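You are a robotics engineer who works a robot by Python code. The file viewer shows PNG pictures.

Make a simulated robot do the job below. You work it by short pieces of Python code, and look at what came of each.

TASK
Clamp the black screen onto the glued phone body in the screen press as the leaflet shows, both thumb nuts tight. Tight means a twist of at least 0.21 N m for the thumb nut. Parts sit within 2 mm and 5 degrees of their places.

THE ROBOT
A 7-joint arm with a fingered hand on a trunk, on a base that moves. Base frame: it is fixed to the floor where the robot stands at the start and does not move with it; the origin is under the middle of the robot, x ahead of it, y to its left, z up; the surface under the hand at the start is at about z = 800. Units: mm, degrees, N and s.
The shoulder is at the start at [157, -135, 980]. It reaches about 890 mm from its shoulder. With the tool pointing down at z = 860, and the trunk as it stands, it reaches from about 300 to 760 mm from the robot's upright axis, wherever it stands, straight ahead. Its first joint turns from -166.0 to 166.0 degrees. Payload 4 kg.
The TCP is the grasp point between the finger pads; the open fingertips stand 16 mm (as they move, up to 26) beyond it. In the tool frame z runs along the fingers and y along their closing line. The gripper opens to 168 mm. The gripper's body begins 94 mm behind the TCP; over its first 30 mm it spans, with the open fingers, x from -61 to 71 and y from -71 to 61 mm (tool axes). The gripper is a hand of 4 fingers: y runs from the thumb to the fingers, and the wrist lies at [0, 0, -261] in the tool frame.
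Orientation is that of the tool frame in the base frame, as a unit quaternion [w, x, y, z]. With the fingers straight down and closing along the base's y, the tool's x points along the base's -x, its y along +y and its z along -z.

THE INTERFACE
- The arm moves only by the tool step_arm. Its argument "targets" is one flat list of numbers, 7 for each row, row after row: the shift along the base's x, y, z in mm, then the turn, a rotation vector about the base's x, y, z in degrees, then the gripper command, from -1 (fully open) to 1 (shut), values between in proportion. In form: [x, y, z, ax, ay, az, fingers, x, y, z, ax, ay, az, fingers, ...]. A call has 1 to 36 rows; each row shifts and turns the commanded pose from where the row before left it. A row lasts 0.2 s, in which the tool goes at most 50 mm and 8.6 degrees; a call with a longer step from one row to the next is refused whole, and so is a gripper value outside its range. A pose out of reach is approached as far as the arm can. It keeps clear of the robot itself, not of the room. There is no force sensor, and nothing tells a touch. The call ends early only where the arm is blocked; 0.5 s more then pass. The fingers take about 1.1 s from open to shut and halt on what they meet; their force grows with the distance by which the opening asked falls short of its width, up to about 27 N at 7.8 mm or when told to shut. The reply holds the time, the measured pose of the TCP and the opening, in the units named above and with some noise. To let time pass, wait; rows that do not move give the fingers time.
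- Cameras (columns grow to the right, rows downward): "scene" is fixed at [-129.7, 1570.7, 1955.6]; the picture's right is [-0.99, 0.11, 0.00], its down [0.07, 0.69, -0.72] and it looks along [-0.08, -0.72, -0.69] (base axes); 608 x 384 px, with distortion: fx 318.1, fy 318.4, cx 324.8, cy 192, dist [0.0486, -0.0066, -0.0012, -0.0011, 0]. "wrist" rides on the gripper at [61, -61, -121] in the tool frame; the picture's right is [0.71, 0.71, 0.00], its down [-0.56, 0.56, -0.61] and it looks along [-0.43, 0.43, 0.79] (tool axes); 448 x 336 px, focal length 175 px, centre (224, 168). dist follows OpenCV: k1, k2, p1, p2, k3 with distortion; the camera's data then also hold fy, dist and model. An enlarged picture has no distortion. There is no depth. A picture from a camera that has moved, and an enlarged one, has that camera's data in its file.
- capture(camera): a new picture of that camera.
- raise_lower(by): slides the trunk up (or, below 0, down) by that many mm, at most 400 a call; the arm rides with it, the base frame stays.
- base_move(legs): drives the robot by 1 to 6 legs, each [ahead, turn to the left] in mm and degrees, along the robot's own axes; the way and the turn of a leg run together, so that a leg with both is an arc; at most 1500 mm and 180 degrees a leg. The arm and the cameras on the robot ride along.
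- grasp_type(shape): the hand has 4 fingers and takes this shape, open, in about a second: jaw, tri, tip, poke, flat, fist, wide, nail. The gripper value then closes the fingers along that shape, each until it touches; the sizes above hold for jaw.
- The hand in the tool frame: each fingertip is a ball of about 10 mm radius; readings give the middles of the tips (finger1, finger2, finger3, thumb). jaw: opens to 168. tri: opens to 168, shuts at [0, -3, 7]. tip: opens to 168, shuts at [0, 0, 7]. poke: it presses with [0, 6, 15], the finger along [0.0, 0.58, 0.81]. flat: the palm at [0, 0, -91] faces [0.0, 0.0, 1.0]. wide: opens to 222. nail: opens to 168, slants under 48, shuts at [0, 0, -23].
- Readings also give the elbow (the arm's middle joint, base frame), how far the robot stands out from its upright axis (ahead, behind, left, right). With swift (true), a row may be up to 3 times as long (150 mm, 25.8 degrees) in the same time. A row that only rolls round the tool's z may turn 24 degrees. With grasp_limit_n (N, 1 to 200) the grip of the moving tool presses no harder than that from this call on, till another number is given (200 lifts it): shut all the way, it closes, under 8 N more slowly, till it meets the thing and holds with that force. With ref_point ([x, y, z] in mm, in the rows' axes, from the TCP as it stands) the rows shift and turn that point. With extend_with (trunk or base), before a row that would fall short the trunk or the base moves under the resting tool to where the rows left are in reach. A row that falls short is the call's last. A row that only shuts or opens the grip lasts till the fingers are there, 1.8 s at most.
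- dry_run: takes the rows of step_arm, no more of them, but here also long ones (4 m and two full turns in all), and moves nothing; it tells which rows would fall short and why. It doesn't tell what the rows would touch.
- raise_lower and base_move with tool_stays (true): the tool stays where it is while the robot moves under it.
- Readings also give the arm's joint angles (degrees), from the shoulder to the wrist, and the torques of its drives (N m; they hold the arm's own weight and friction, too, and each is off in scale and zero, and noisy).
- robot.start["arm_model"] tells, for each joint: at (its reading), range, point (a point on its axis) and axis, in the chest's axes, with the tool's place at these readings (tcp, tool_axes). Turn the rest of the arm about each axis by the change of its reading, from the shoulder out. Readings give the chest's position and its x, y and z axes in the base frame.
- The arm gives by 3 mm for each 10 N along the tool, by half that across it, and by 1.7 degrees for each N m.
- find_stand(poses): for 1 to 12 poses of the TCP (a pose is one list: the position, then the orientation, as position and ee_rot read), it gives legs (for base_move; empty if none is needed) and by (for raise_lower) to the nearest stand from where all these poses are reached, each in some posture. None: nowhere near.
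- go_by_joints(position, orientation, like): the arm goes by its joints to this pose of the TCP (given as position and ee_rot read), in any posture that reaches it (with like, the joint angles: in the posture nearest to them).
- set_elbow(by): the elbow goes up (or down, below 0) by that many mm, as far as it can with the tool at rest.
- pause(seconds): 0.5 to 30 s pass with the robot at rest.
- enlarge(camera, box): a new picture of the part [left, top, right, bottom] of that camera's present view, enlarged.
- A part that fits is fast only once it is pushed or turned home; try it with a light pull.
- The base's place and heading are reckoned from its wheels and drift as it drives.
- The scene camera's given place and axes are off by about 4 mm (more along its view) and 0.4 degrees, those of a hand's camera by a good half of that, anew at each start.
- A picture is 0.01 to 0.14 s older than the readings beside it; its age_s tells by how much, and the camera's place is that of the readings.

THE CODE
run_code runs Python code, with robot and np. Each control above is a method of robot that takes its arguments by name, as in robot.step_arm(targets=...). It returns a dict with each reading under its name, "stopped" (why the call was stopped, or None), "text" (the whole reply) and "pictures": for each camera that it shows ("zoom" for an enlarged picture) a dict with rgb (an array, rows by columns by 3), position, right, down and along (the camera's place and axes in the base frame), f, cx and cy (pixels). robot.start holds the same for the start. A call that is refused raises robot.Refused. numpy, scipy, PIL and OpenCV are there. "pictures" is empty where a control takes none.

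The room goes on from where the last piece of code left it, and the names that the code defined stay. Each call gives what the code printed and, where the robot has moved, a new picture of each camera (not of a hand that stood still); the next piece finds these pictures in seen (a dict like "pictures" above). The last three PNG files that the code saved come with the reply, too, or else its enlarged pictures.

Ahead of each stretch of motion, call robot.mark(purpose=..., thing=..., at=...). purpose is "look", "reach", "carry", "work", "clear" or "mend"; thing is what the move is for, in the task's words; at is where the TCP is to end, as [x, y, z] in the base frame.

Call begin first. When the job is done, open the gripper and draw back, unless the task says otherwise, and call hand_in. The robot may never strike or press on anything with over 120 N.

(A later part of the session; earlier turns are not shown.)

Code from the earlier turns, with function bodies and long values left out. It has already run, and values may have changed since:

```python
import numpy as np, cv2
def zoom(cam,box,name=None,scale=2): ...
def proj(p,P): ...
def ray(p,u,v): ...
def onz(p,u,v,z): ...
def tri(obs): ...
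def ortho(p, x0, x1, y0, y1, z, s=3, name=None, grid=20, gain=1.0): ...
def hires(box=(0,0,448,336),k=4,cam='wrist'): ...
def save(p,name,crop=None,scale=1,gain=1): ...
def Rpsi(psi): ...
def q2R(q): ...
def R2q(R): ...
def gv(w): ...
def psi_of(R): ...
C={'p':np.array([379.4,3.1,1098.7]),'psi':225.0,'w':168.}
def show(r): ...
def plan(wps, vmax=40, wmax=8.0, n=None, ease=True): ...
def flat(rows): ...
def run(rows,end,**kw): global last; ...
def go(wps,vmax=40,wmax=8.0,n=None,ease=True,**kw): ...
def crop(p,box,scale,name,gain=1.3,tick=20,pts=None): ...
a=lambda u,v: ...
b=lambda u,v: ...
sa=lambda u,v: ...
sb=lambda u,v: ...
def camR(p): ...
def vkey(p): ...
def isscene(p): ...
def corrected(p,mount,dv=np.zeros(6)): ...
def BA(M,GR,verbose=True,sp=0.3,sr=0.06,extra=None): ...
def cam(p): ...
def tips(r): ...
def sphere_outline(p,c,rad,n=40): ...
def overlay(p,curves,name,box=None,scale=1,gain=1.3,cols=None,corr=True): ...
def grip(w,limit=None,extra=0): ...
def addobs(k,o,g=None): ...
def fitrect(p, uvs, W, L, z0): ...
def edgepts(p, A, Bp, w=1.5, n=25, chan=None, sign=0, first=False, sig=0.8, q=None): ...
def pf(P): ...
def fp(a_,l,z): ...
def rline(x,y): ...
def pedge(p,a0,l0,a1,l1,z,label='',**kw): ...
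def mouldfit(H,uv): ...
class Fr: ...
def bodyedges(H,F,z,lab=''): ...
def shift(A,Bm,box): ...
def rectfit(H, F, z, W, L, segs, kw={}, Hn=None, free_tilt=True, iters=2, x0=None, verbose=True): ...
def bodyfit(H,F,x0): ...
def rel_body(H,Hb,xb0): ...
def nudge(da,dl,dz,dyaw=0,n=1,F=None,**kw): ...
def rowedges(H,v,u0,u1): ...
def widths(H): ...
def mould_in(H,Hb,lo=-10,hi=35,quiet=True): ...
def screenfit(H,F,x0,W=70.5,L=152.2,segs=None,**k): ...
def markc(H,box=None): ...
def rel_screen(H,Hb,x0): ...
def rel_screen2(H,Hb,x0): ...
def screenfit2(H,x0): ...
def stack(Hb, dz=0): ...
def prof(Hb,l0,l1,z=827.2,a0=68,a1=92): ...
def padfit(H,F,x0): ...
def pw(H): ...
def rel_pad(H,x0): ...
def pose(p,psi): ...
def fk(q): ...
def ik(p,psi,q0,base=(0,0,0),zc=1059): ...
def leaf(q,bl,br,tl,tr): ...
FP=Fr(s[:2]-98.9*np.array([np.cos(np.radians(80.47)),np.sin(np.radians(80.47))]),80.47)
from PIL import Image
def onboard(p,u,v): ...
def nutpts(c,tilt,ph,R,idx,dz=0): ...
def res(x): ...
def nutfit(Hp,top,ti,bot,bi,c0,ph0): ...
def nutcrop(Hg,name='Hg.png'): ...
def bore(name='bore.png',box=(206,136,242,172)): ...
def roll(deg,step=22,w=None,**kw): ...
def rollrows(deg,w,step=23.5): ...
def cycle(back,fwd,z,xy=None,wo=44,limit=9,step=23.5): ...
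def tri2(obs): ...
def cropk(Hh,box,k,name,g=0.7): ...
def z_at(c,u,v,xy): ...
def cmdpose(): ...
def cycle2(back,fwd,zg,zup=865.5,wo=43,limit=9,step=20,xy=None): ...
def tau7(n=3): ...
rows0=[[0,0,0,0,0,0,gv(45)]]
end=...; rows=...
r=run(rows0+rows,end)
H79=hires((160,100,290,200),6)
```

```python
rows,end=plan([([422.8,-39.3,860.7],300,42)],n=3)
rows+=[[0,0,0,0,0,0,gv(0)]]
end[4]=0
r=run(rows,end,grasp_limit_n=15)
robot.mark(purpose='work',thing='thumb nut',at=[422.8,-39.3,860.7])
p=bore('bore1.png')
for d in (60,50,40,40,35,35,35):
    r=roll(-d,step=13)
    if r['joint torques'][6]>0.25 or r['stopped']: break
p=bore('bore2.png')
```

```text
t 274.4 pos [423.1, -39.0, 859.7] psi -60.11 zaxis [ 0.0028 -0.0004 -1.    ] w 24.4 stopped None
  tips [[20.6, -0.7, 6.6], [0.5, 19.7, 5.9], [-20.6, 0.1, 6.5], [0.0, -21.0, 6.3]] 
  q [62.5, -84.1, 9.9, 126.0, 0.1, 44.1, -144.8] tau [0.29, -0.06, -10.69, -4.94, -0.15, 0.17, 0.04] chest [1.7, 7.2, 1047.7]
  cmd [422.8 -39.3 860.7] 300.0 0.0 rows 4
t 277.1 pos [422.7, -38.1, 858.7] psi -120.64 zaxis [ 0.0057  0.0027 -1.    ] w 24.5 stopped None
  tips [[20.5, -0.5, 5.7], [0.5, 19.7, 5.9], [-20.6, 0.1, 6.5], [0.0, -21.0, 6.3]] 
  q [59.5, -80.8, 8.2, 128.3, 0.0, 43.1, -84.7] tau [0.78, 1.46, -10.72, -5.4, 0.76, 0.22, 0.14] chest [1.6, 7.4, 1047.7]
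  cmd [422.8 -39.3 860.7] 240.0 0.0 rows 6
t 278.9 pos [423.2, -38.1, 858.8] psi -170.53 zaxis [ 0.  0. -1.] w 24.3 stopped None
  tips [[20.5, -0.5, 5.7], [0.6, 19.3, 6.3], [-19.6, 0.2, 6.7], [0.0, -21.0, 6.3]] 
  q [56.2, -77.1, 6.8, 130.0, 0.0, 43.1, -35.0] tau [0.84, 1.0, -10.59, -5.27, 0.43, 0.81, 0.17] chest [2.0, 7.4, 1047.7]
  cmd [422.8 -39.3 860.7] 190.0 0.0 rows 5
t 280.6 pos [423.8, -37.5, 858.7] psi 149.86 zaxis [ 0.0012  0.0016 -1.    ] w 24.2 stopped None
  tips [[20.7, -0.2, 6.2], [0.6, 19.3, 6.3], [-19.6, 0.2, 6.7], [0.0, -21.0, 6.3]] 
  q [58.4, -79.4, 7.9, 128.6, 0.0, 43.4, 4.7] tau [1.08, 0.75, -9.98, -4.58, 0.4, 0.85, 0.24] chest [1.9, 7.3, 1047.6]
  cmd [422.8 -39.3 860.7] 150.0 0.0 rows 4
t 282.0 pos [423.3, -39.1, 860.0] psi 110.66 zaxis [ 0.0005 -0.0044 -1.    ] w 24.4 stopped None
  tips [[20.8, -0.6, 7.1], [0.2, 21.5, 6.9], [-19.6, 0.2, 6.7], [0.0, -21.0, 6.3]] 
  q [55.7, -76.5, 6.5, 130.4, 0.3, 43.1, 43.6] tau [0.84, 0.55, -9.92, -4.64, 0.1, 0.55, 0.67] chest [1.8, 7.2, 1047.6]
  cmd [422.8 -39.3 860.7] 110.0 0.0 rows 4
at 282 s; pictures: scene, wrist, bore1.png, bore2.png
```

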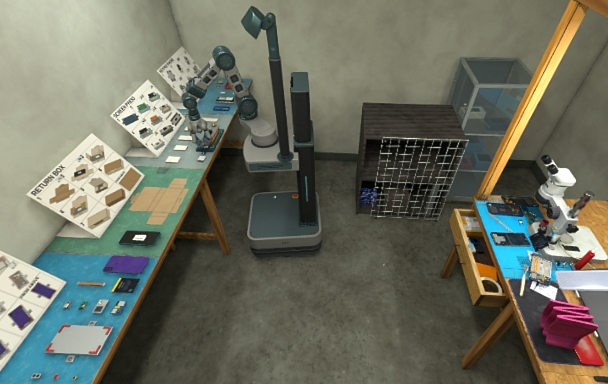

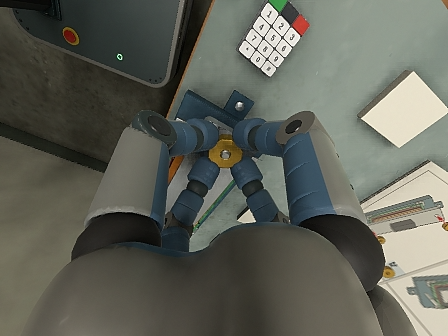

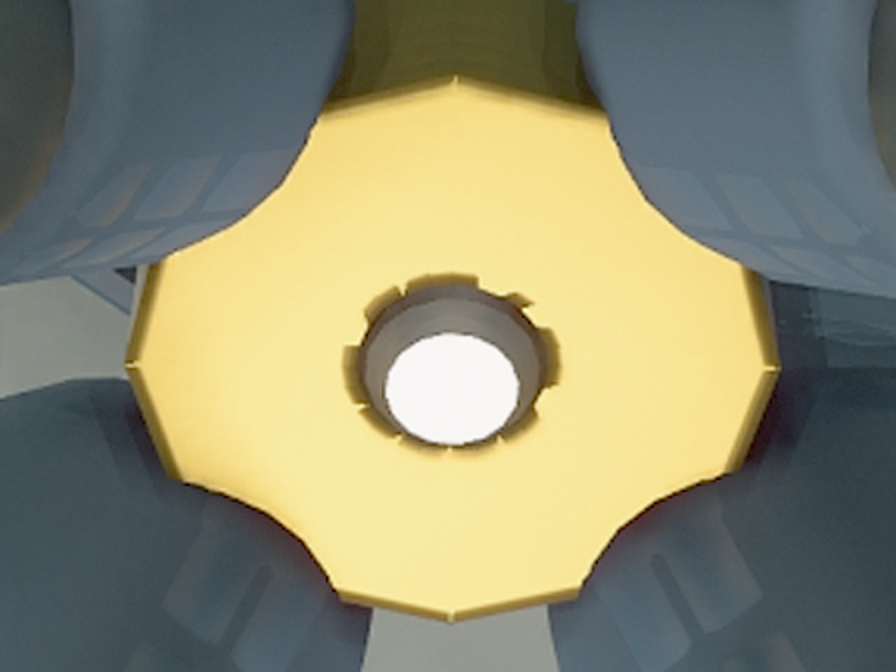

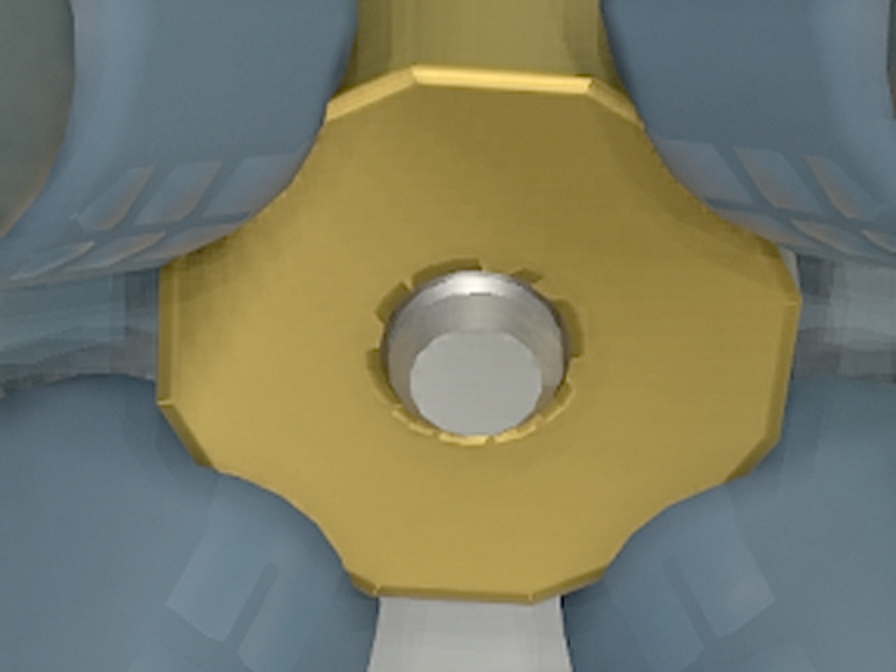

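```python
T=tau7(1)
pL=p; psiL=110.66
robot.mark(purpose='reach',thing='thumb nut',at=[390.0,-234.0,860.7])
C['w']=45.
rows,end=plan([(np.r_[C['p'][:2],882],110,45),([417,-72,897],111,46),([396,-200,897],113,46),([390,-234,882],114,46),([390,-234,872],114,46)],vmax=32,wmax=8.2)
print(np.round(np.cumsum(np.array(rows)[:,:6],0)[:, [0,1,2,5]]+np.r_[C['p'],C['psi']],1))
r=run([[0,0,0,0,0,0,gv(45)]]+rows,end)
H81=hires((185,110,265,185),5)
FP.ortho(H81,-123,-75,-24,24,856.3,18,'o1.png',grid=5)
print('tcp',FP.to(np.array(r['position'])),'cmd',FP.to(C['p']),'cam',FP.to(cam(H81)['position']))
```

```text
tau7 [0.65] mean [ 0.45  0.47 -9.63 -4.76  0.07  0.65  0.65] pos [423.2, -39.3, 859.9] psi 110.66 q7 43.5
[[ 422.8  -39.3  876.3  110. ]
 [ 419.5  -58.   894.6  110.6]
 [ 414.   -89.7  897.   111.3]
 [ 409.  -120.6  897.   111.8]
 [ 403.9 -152.1  897.   112.2]
 [ 398.9 -183.   897.   112.7]
 [ 393.4 -215.   894.6  113.4]
 [ 390.  -234.   882.6  114. ]
 [ 390.  -234.   872.   114. ]]
t 285.6 pos [388.9, -233.9, 871.9] psi 113.65 zaxis [-0.0067  0.0027 -1.    ] w 47.0 stopped None
  tips [[33.1, 0.4, 6.8], [0.1, 33.1, 6.7], [-33.0, 0.6, 5.1], [-0.6, -33.2, 7.4]] 
  q [77.0, -63.9, 8.2, 125.0, 0.1, 47.2, 6.6] tau [-0.18, -0.25, -10.07, -5.36, 0.08, -0.05, 0.07] chest [1.3, 7.1, 1047.3]
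  cmd [ 390. -234.  872.] 114.0 46.0 rows 10
tcp [-98.83923124  -1.68534028] cmd [-98.75573075  -0.58396492] cam [-29.39370946 -47.94278928]
at 286 s; pictures: scene, wrist, o1.png
```

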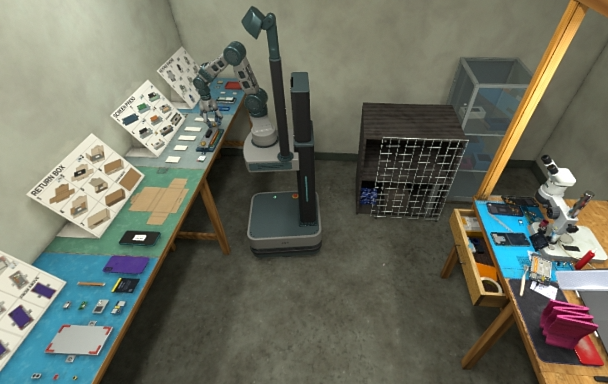

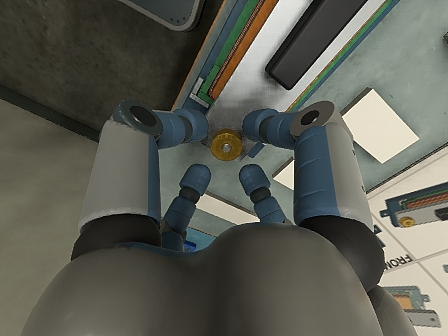

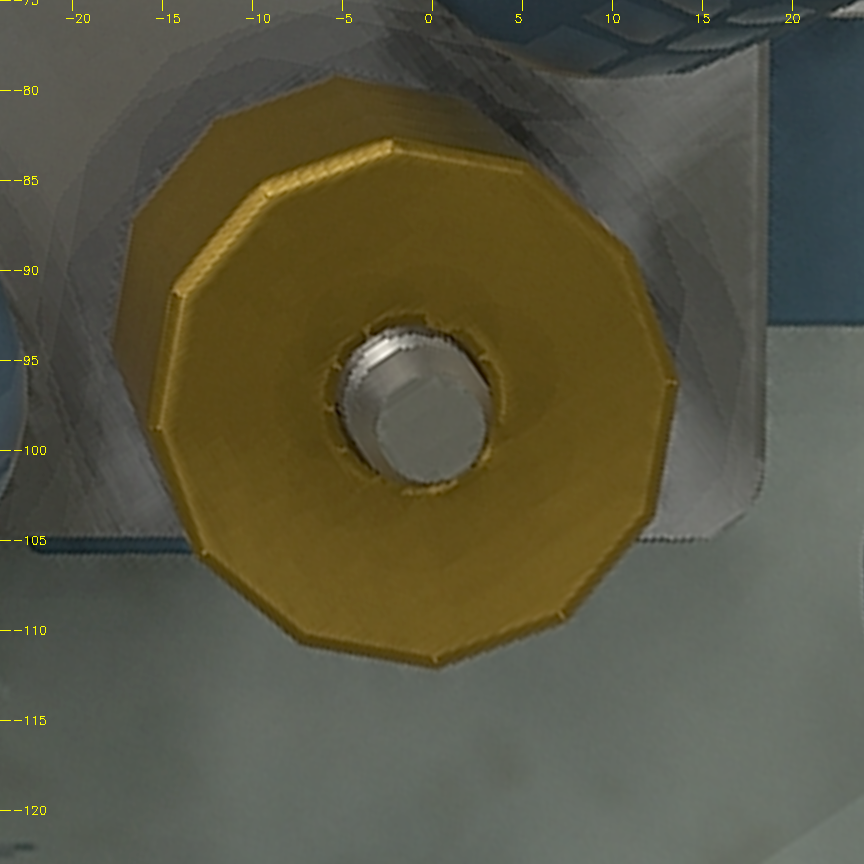

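```python
rows,end=plan([([390.0,-233.7,860.7],117,42)],n=3)
rows+=[[0,0,0,0,0,0,gv(0)]]; end[4]=0
r=run(rows,end,grasp_limit_n=15)
robot.mark(purpose='work',thing='thumb nut',at=[390.0,-233.7,860.7])
p=bore('bore1.png')
r=run([[0,0,0,0,0,x,gv(0)] for x in(-4,-5,-3)],np.r_[C['p'],C['psi']-12,0])
T=tau7(1)
p=bore('bore2.png')
```

```text
t 287.8 pos [388.9, -233.7, 860.5] psi 116.35 zaxis [-0.004   0.0021 -1.    ] w 26.8 stopped None
  tips [[22.7, 0.1, 5.3], [0.0, 22.7, 6.4], [-20.4, -0.7, 5.7], [0.0, -20.5, 6.1]] 
  q [77.2, -64.1, 9.7, 125.8, 0.1, 44.6, 3.9] tau [0.23, 0.16, -10.61, -5.63, -0.12, -0.01, 0.0] chest [1.6, 7.1, 1047.2]
  cmd [ 390.  -233.7  860.7] 117.0 0.0 rows 4
t 288.8 pos [388.9, -233.9, 860.8] psi 104.75 zaxis [-0.001   0.0017 -1.    ] w 26.5 stopped None
  tips [[20.9, -0.8, 6.0], [-1.3, 20.4, 5.6], [-20.4, -0.7, 5.7], [0.0, -20.4, 6.5]] 
  q [76.0, -62.6, 9.2, 126.7, -0.1, 44.2, 15.4] tau [-0.26, 0.78, -9.58, -5.19, 0.03, 0.16, 0.18] chest [1.6, 7.2, 1047.3]
  cmd [ 390.  -233.7  860.7] 105.0 0.0 rows 3
tau7 [0.14] mean [ 0.1   0.34 -9.78 -5.18  0.07  0.17  0.14] pos [388.9, -233.9, 860.8] psi 104.75 q7 15.3
at 289 s; pictures: scene, wrist, bore1.png, bore2.png
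```

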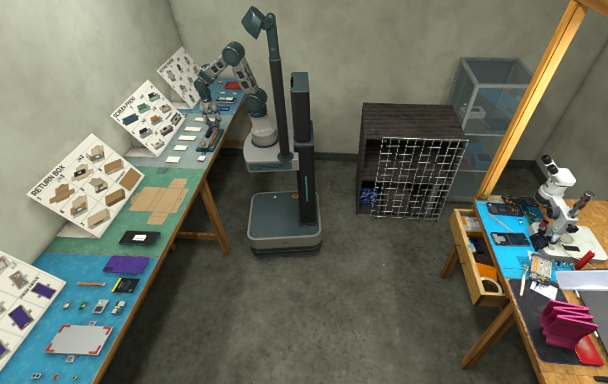

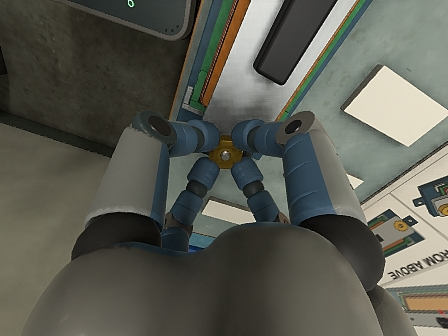

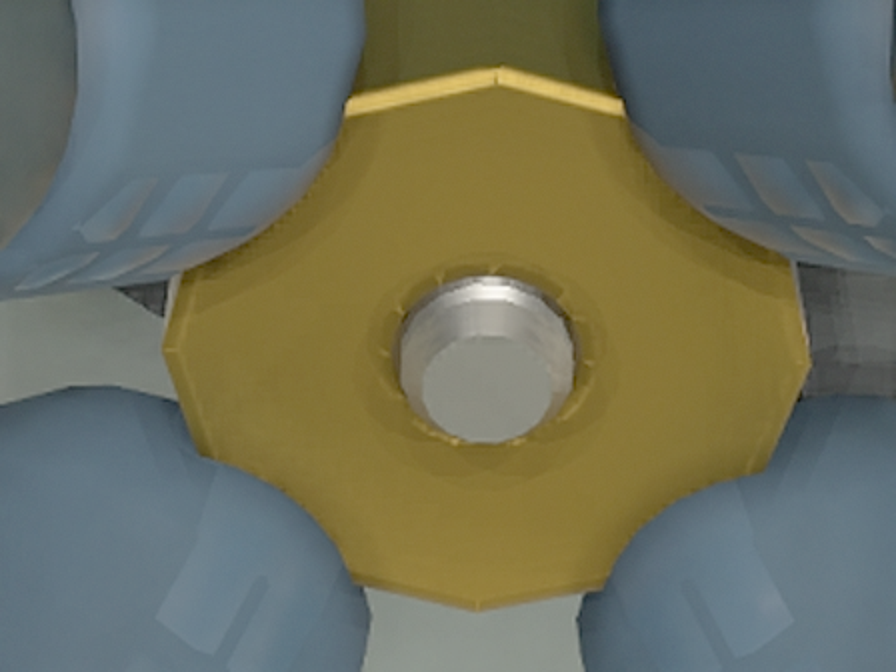

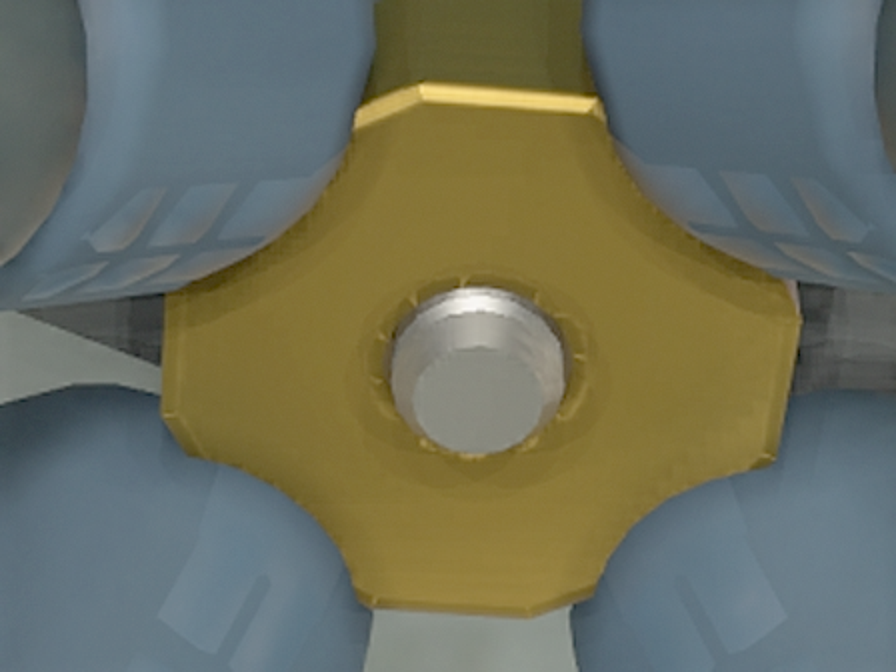

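```python
r=run([[0,0,0,0,0,x,gv(0)] for x in(-4,-6,-4)],np.r_[C['p'],C['psi']-14,0],grasp_limit_n=18)
T=tau7(1)
p=bore('bore2.png')
```

```text
t 290.6 pos [389.1, -233.9, 860.9] psi 91.31 zaxis [-0.0016  0.0037 -1.    ] w 26.7 stopped None
  tips [[19.9, 0.0, 6.1], [-1.3, 20.4, 5.6], [-20.1, 0.1, 5.6], [0.0, -20.4, 5.0]] 
  q [74.5, -60.6, 8.5, 127.6, -0.2, 44.1, 28.5] tau [0.26, 0.55, -10.58, -5.96, 0.2, 0.01, 0.38] chest [1.6, 7.1, 1047.3]
  cmd [ 390.  -233.7  860.7] 91.0 0.0 rows 3
tau7 [0.41] mean [  0.13   0.6  -10.75  -6.03   0.22   0.     0.41] pos [389.1, -233.9, 860.9] psi 91.31 q7 28.5
at 291 s; pictures: scene, wrist, bore2.png
```

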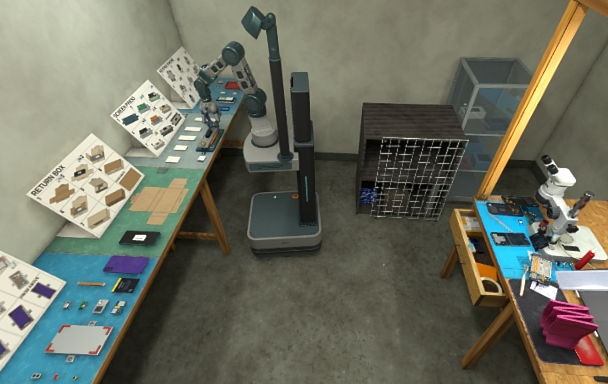

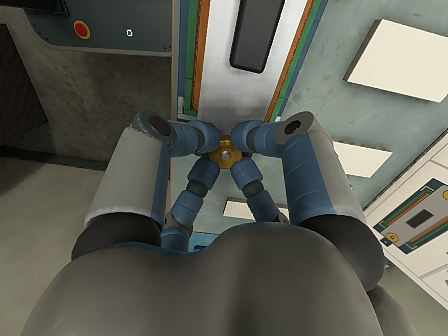

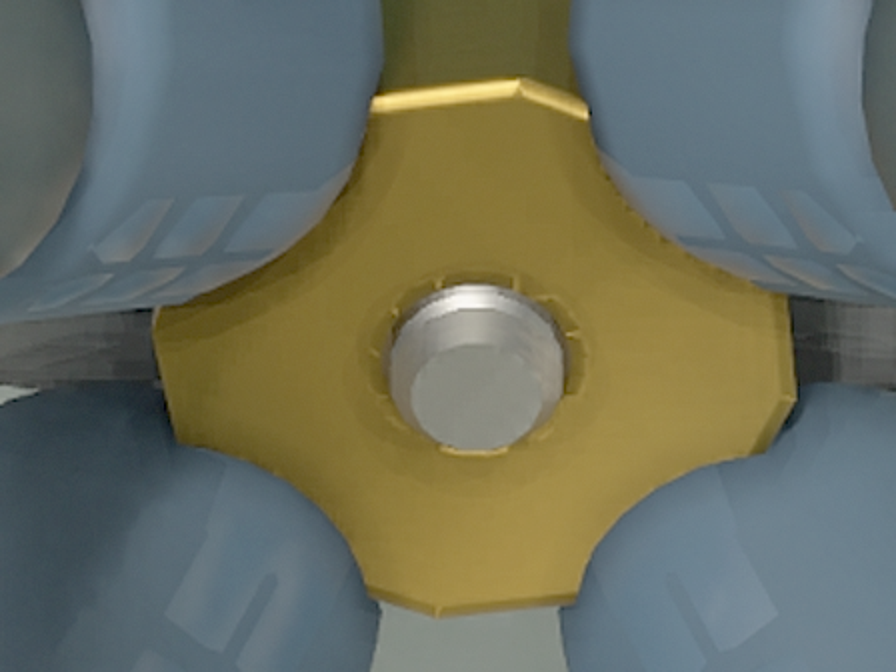

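```python
robot.mark(purpose='clear',thing='thumb nut',at=[395,-200,1000])
C['w']=45.
rows,end=plan([(np.r_[C['p'][:2],892],91,52),([395,-200,1000],82,168)],vmax=32)
r=run([[0,0,0,0,0,0,gv(45)]]+rows,end)
H83=hires((130,0,320,170),5); Image.fromarray((255*(H83['rgb']/255.)**0.8).astype(np.uint8)).save('H83.png')
zs2=zoom('scene',[197,120,227,152],'zs2.png')
zs3=zoom('scene',[100,70,260,200],'zs3.png')
```

```text
t 293.8 pos [393.3, -199.6, 1000.5] psi 81.62 zaxis [-0.0006 -0.0044 -1.    ] w 165.0 stopped None
  tips [[91.3, 0.4, 7.5], [0.2, 91.7, 6.8], [-90.9, -0.4, 7.4], [0.0, -92.0, 6.9]] 
  q [70.9, -63.0, -7.3, 114.8, 0.8, 72.4, 43.2] tau [0.02, 0.7, -7.44, -6.38, -0.05, -0.08, 0.05] chest [1.2, 7.1, 1047.3]
  cmd [ 395. -200. 1000.] 82.0 168.0 rows 8
at 294 s; pictures: scene, wrist, H83.png, zs2.png, zs3.png
```

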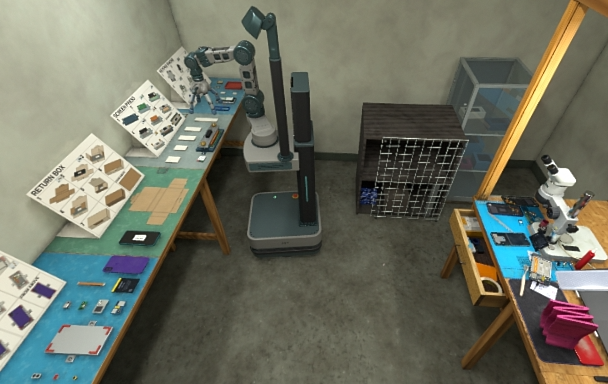

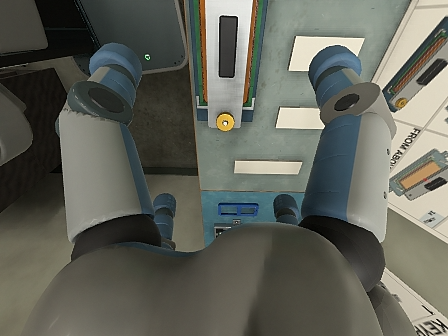

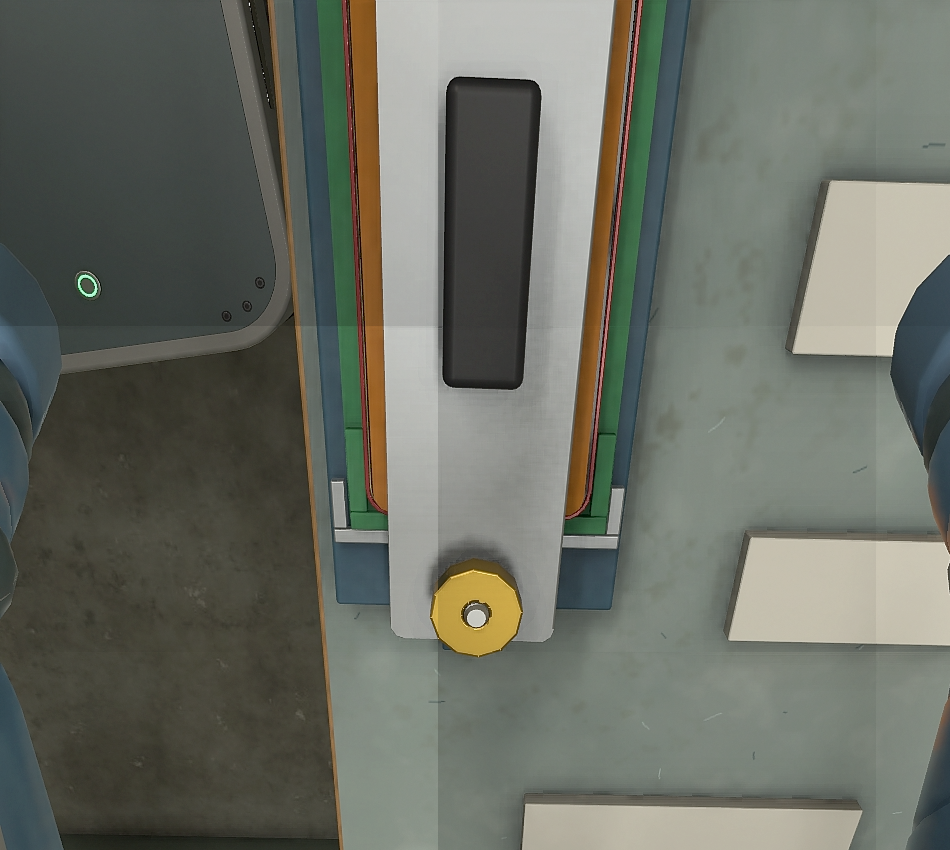

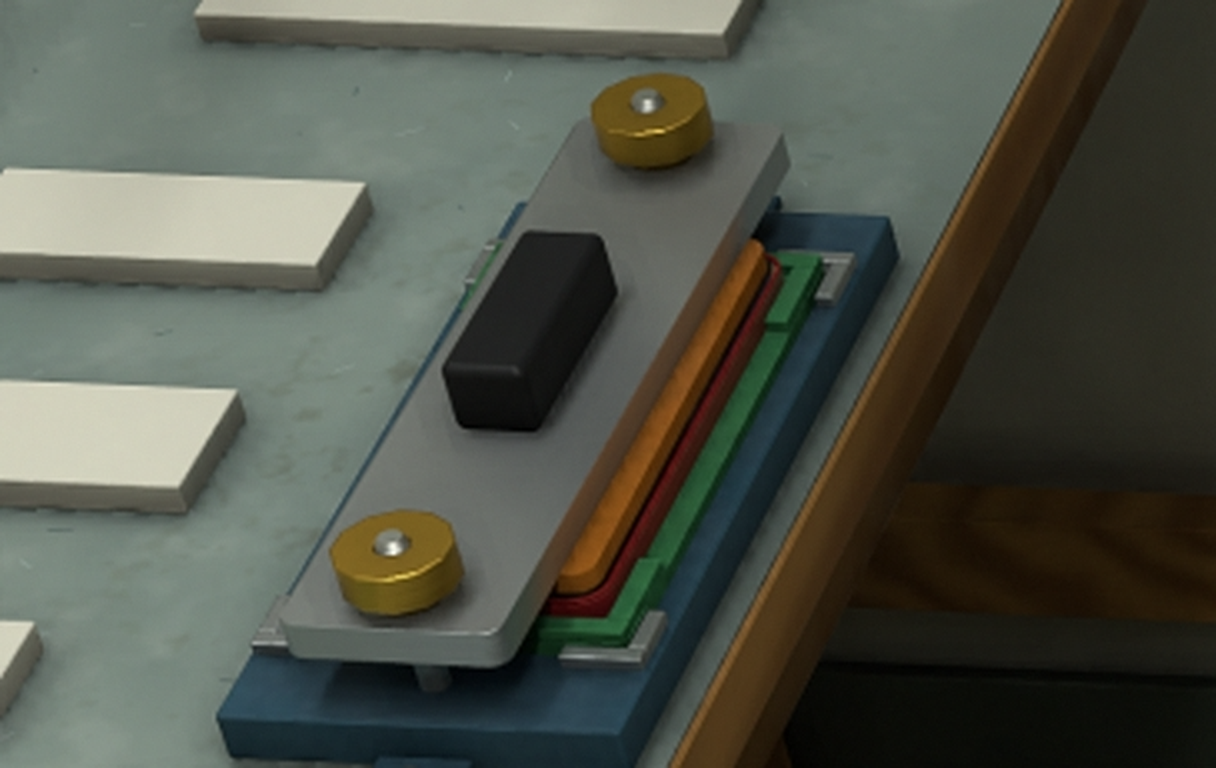

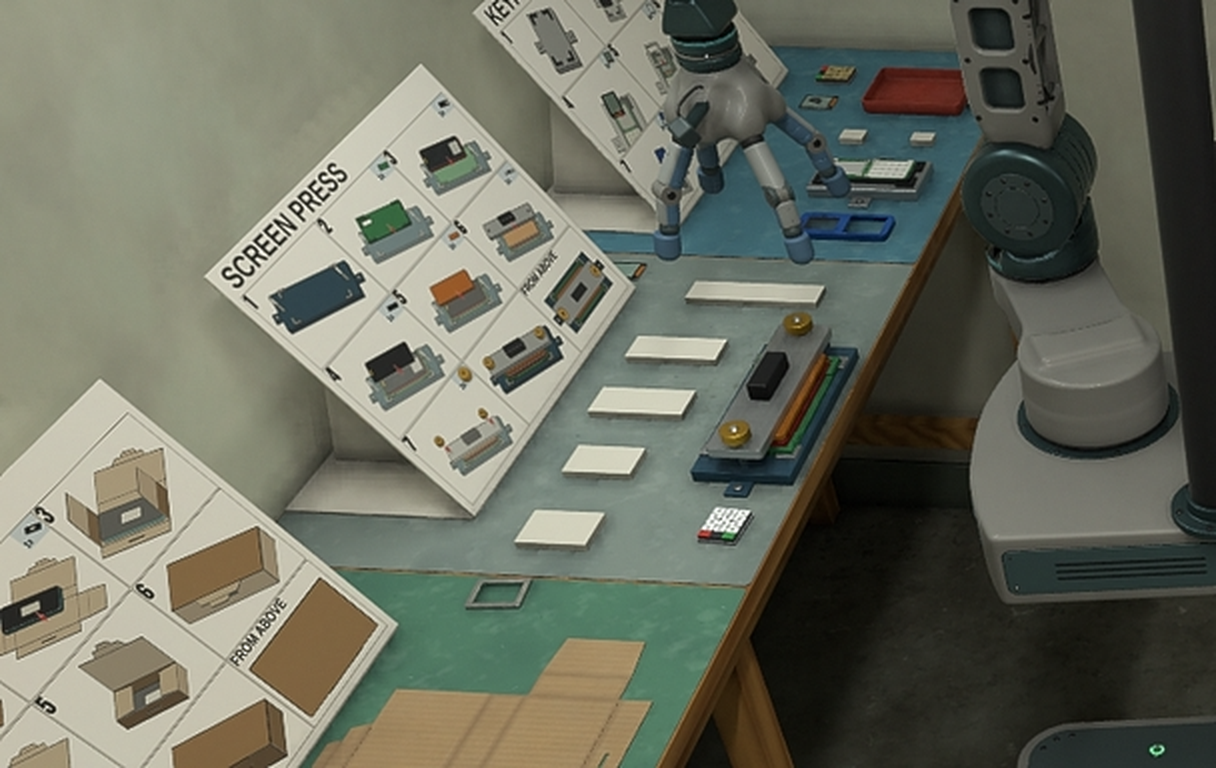

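```python
c8=cam(H83); print('cam',FP.to(c8['position']),c8['position'][2])
Hf=hires((185,0,275,145),6)
FP.ortho(Hf,-120,25,-56,56,826,8,'o1.png',gain=1.5)
FP.ortho(Hf,-120,25,-56,56,841.5,8,'o2.png',gain=1.5)
cf=cam(Hf)
def prof(z,a0,a1,l0,l1):
    L=np.arange(l0,l1,.25); A=np.arange(a0,a1,.5)
    P=np.array([[FP.at(a,l,z) for l in L] for a in A]); uv=proj(cf,P).astype(np.float32)-.5
    im=cv2.remap(Hf['rgb'],uv[...,0],uv[...,1],cv2.INTER_LINEAR).astype(float).mean(0); g=np.linalg.norm(np.gradient(im,axis=0),axis=1)
    pk=[i for i in range(1,len(L)-1) if g[i]>=g[i-1] and g[i]>g[i+1] and g[i]>5]
    return [(float(L[i]),tuple(im[max(i-3,0)].astype(int).tolist()),tuple(im[min(i+3,len(L)-1)].astype(int).tolist())) for i in pk]
for nm,z,rg in(('plate',812.8,(46,54)),('mould',821,(39,48)),('body',826.5,(33,41)),('pad',833,(29,37)),('bar',841.5,(24,32))):
    for a0,a1 in((-45,-35),(5,15)):
        print(nm,a0,'near',prof(z,a0,a1,-rg[1],-rg[0])); print('      far',prof(z,a0,a1,rg[0],rg[1]))
```

```text
cam [18.25376979 -5.26255264] 1120.8116516943264
plate -45 near [(-50.5, (59, 64, 59), (29, 45, 52))]
      far [(51.25, (40, 61, 69), (68, 74, 69))]
plate 5 near [(-50.5, (68, 75, 69), (31, 51, 59)), (-49.75, (63, 72, 71), (41, 59, 67))]
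      far [(50.5, (59, 78, 87), (70, 80, 79)), (51.0, (51, 73, 82), (71, 77, 72))]
mould -45 near [(-42.75, (32, 44, 50), (33, 69, 41))]
      far [(44.0, (38, 80, 48), (35, 47, 53))]
mould 5 near [(-43.0, (38, 52, 58), (39, 79, 48))]
      far [(40.0, (36, 74, 45), (45, 92, 56)), (43.75, (52, 103, 63), (50, 63, 70))]
body -45 near [(-36.5, (30, 65, 39), (87, 28, 28)), (-35.5, (56, 24, 15), (84, 73, 57)), (-35.0, (87, 28, 28), (33, 15, 5)), (-34.5, (51, 15, 10), (107, 64, 24)), (-34.0, (84, 73, 57), (105, 59, 16))]
      far [(34.75, (120, 68, 23), (95, 92, 90)), (35.5, (109, 77, 50), (134, 77, 77)), (36.25, (95, 92, 90), (61, 32, 23)), (36.75, (52, 17, 17), (28, 50, 30))]
body 5 near [(-36.5, (35, 73, 44), (101, 38, 38)), (-35.5, (74, 27, 21), (47, 35, 26)), (-34.25, (68, 54, 42), (127, 72, 23))]
      far [(33.5, (117, 66, 20), (134, 82, 36)), (34.5, (135, 78, 26), (65, 65, 64)), (35.25, (111, 77, 48), (93, 36, 36)), (36.0, (65, 65, 64), (112, 53, 48)), (36.75, (93, 36, 36), (34, 68, 41)), (39.25, (36, 74, 45), (46, 93, 57))]
pad -45 near [(-35.75, (30, 66, 39), (87, 30, 30)), (-34.75, (62, 23, 16), (71, 62, 47)), (-34.0, (71, 24, 22), (106, 66, 30)), (-33.5, (64, 50, 37), (105, 59, 16))]
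      far [(32.0, (91, 51, 15), (116, 67, 23)), (34.0, (119, 68, 23), (61, 51, 50)), (34.75, (111, 88, 69), (148, 84, 84)), (35.25, (103, 100, 97), (78, 39, 33)), (36.0, (112, 61, 61), (26, 53, 31))]
pad 5 near [(-35.75, (35, 72, 44), (106, 45, 45)), (-34.75, (86, 33, 29), (26, 11, 6)), (-33.75, (46, 22, 15), (126, 71, 22))]
      far [(29.25, (89, 89, 82), (101, 57, 16)), (32.5, (112, 64, 18), (138, 81, 31)), (33.75, (137, 78, 26), (31, 29, 28)), (34.5, (101, 79, 60), (149, 79, 79)), (35.25, (31, 29, 28), (66, 34, 22)), (35.75, (64, 17, 17), (36, 67, 41))]
bar -45 near [(-27.75, (99, 56, 17), (134, 136, 132))]
      far [(27.25, (135, 137, 133), (68, 47, 26)), (31.0, (91, 52, 15), (117, 67, 23))]
bar 5 near [(-27.25, (108, 61, 20), (170, 172, 168))]
      far [(27.75, (189, 192, 187), (88, 58, 29))]
at 294 s; pictures: o1.png, o2.png
```

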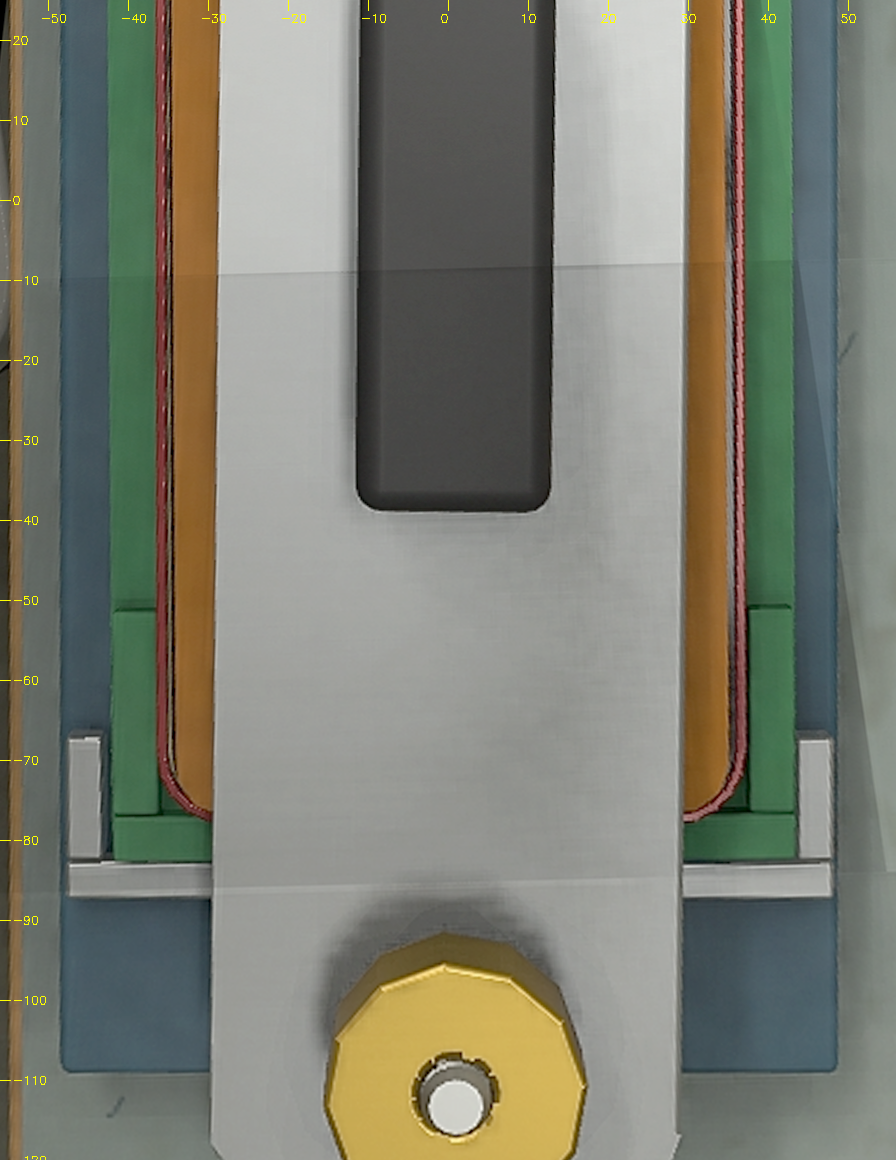

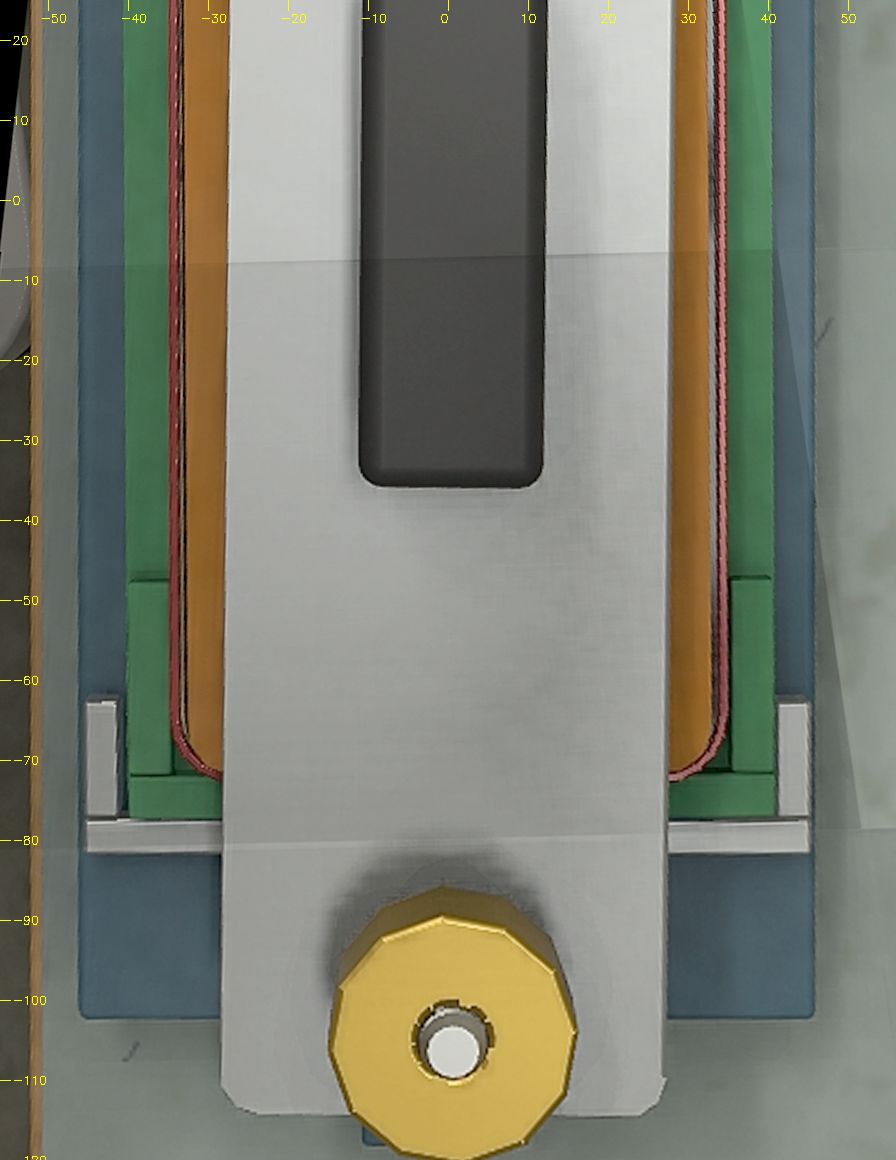

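Request:
hand_in()

```text
Handed in.
```

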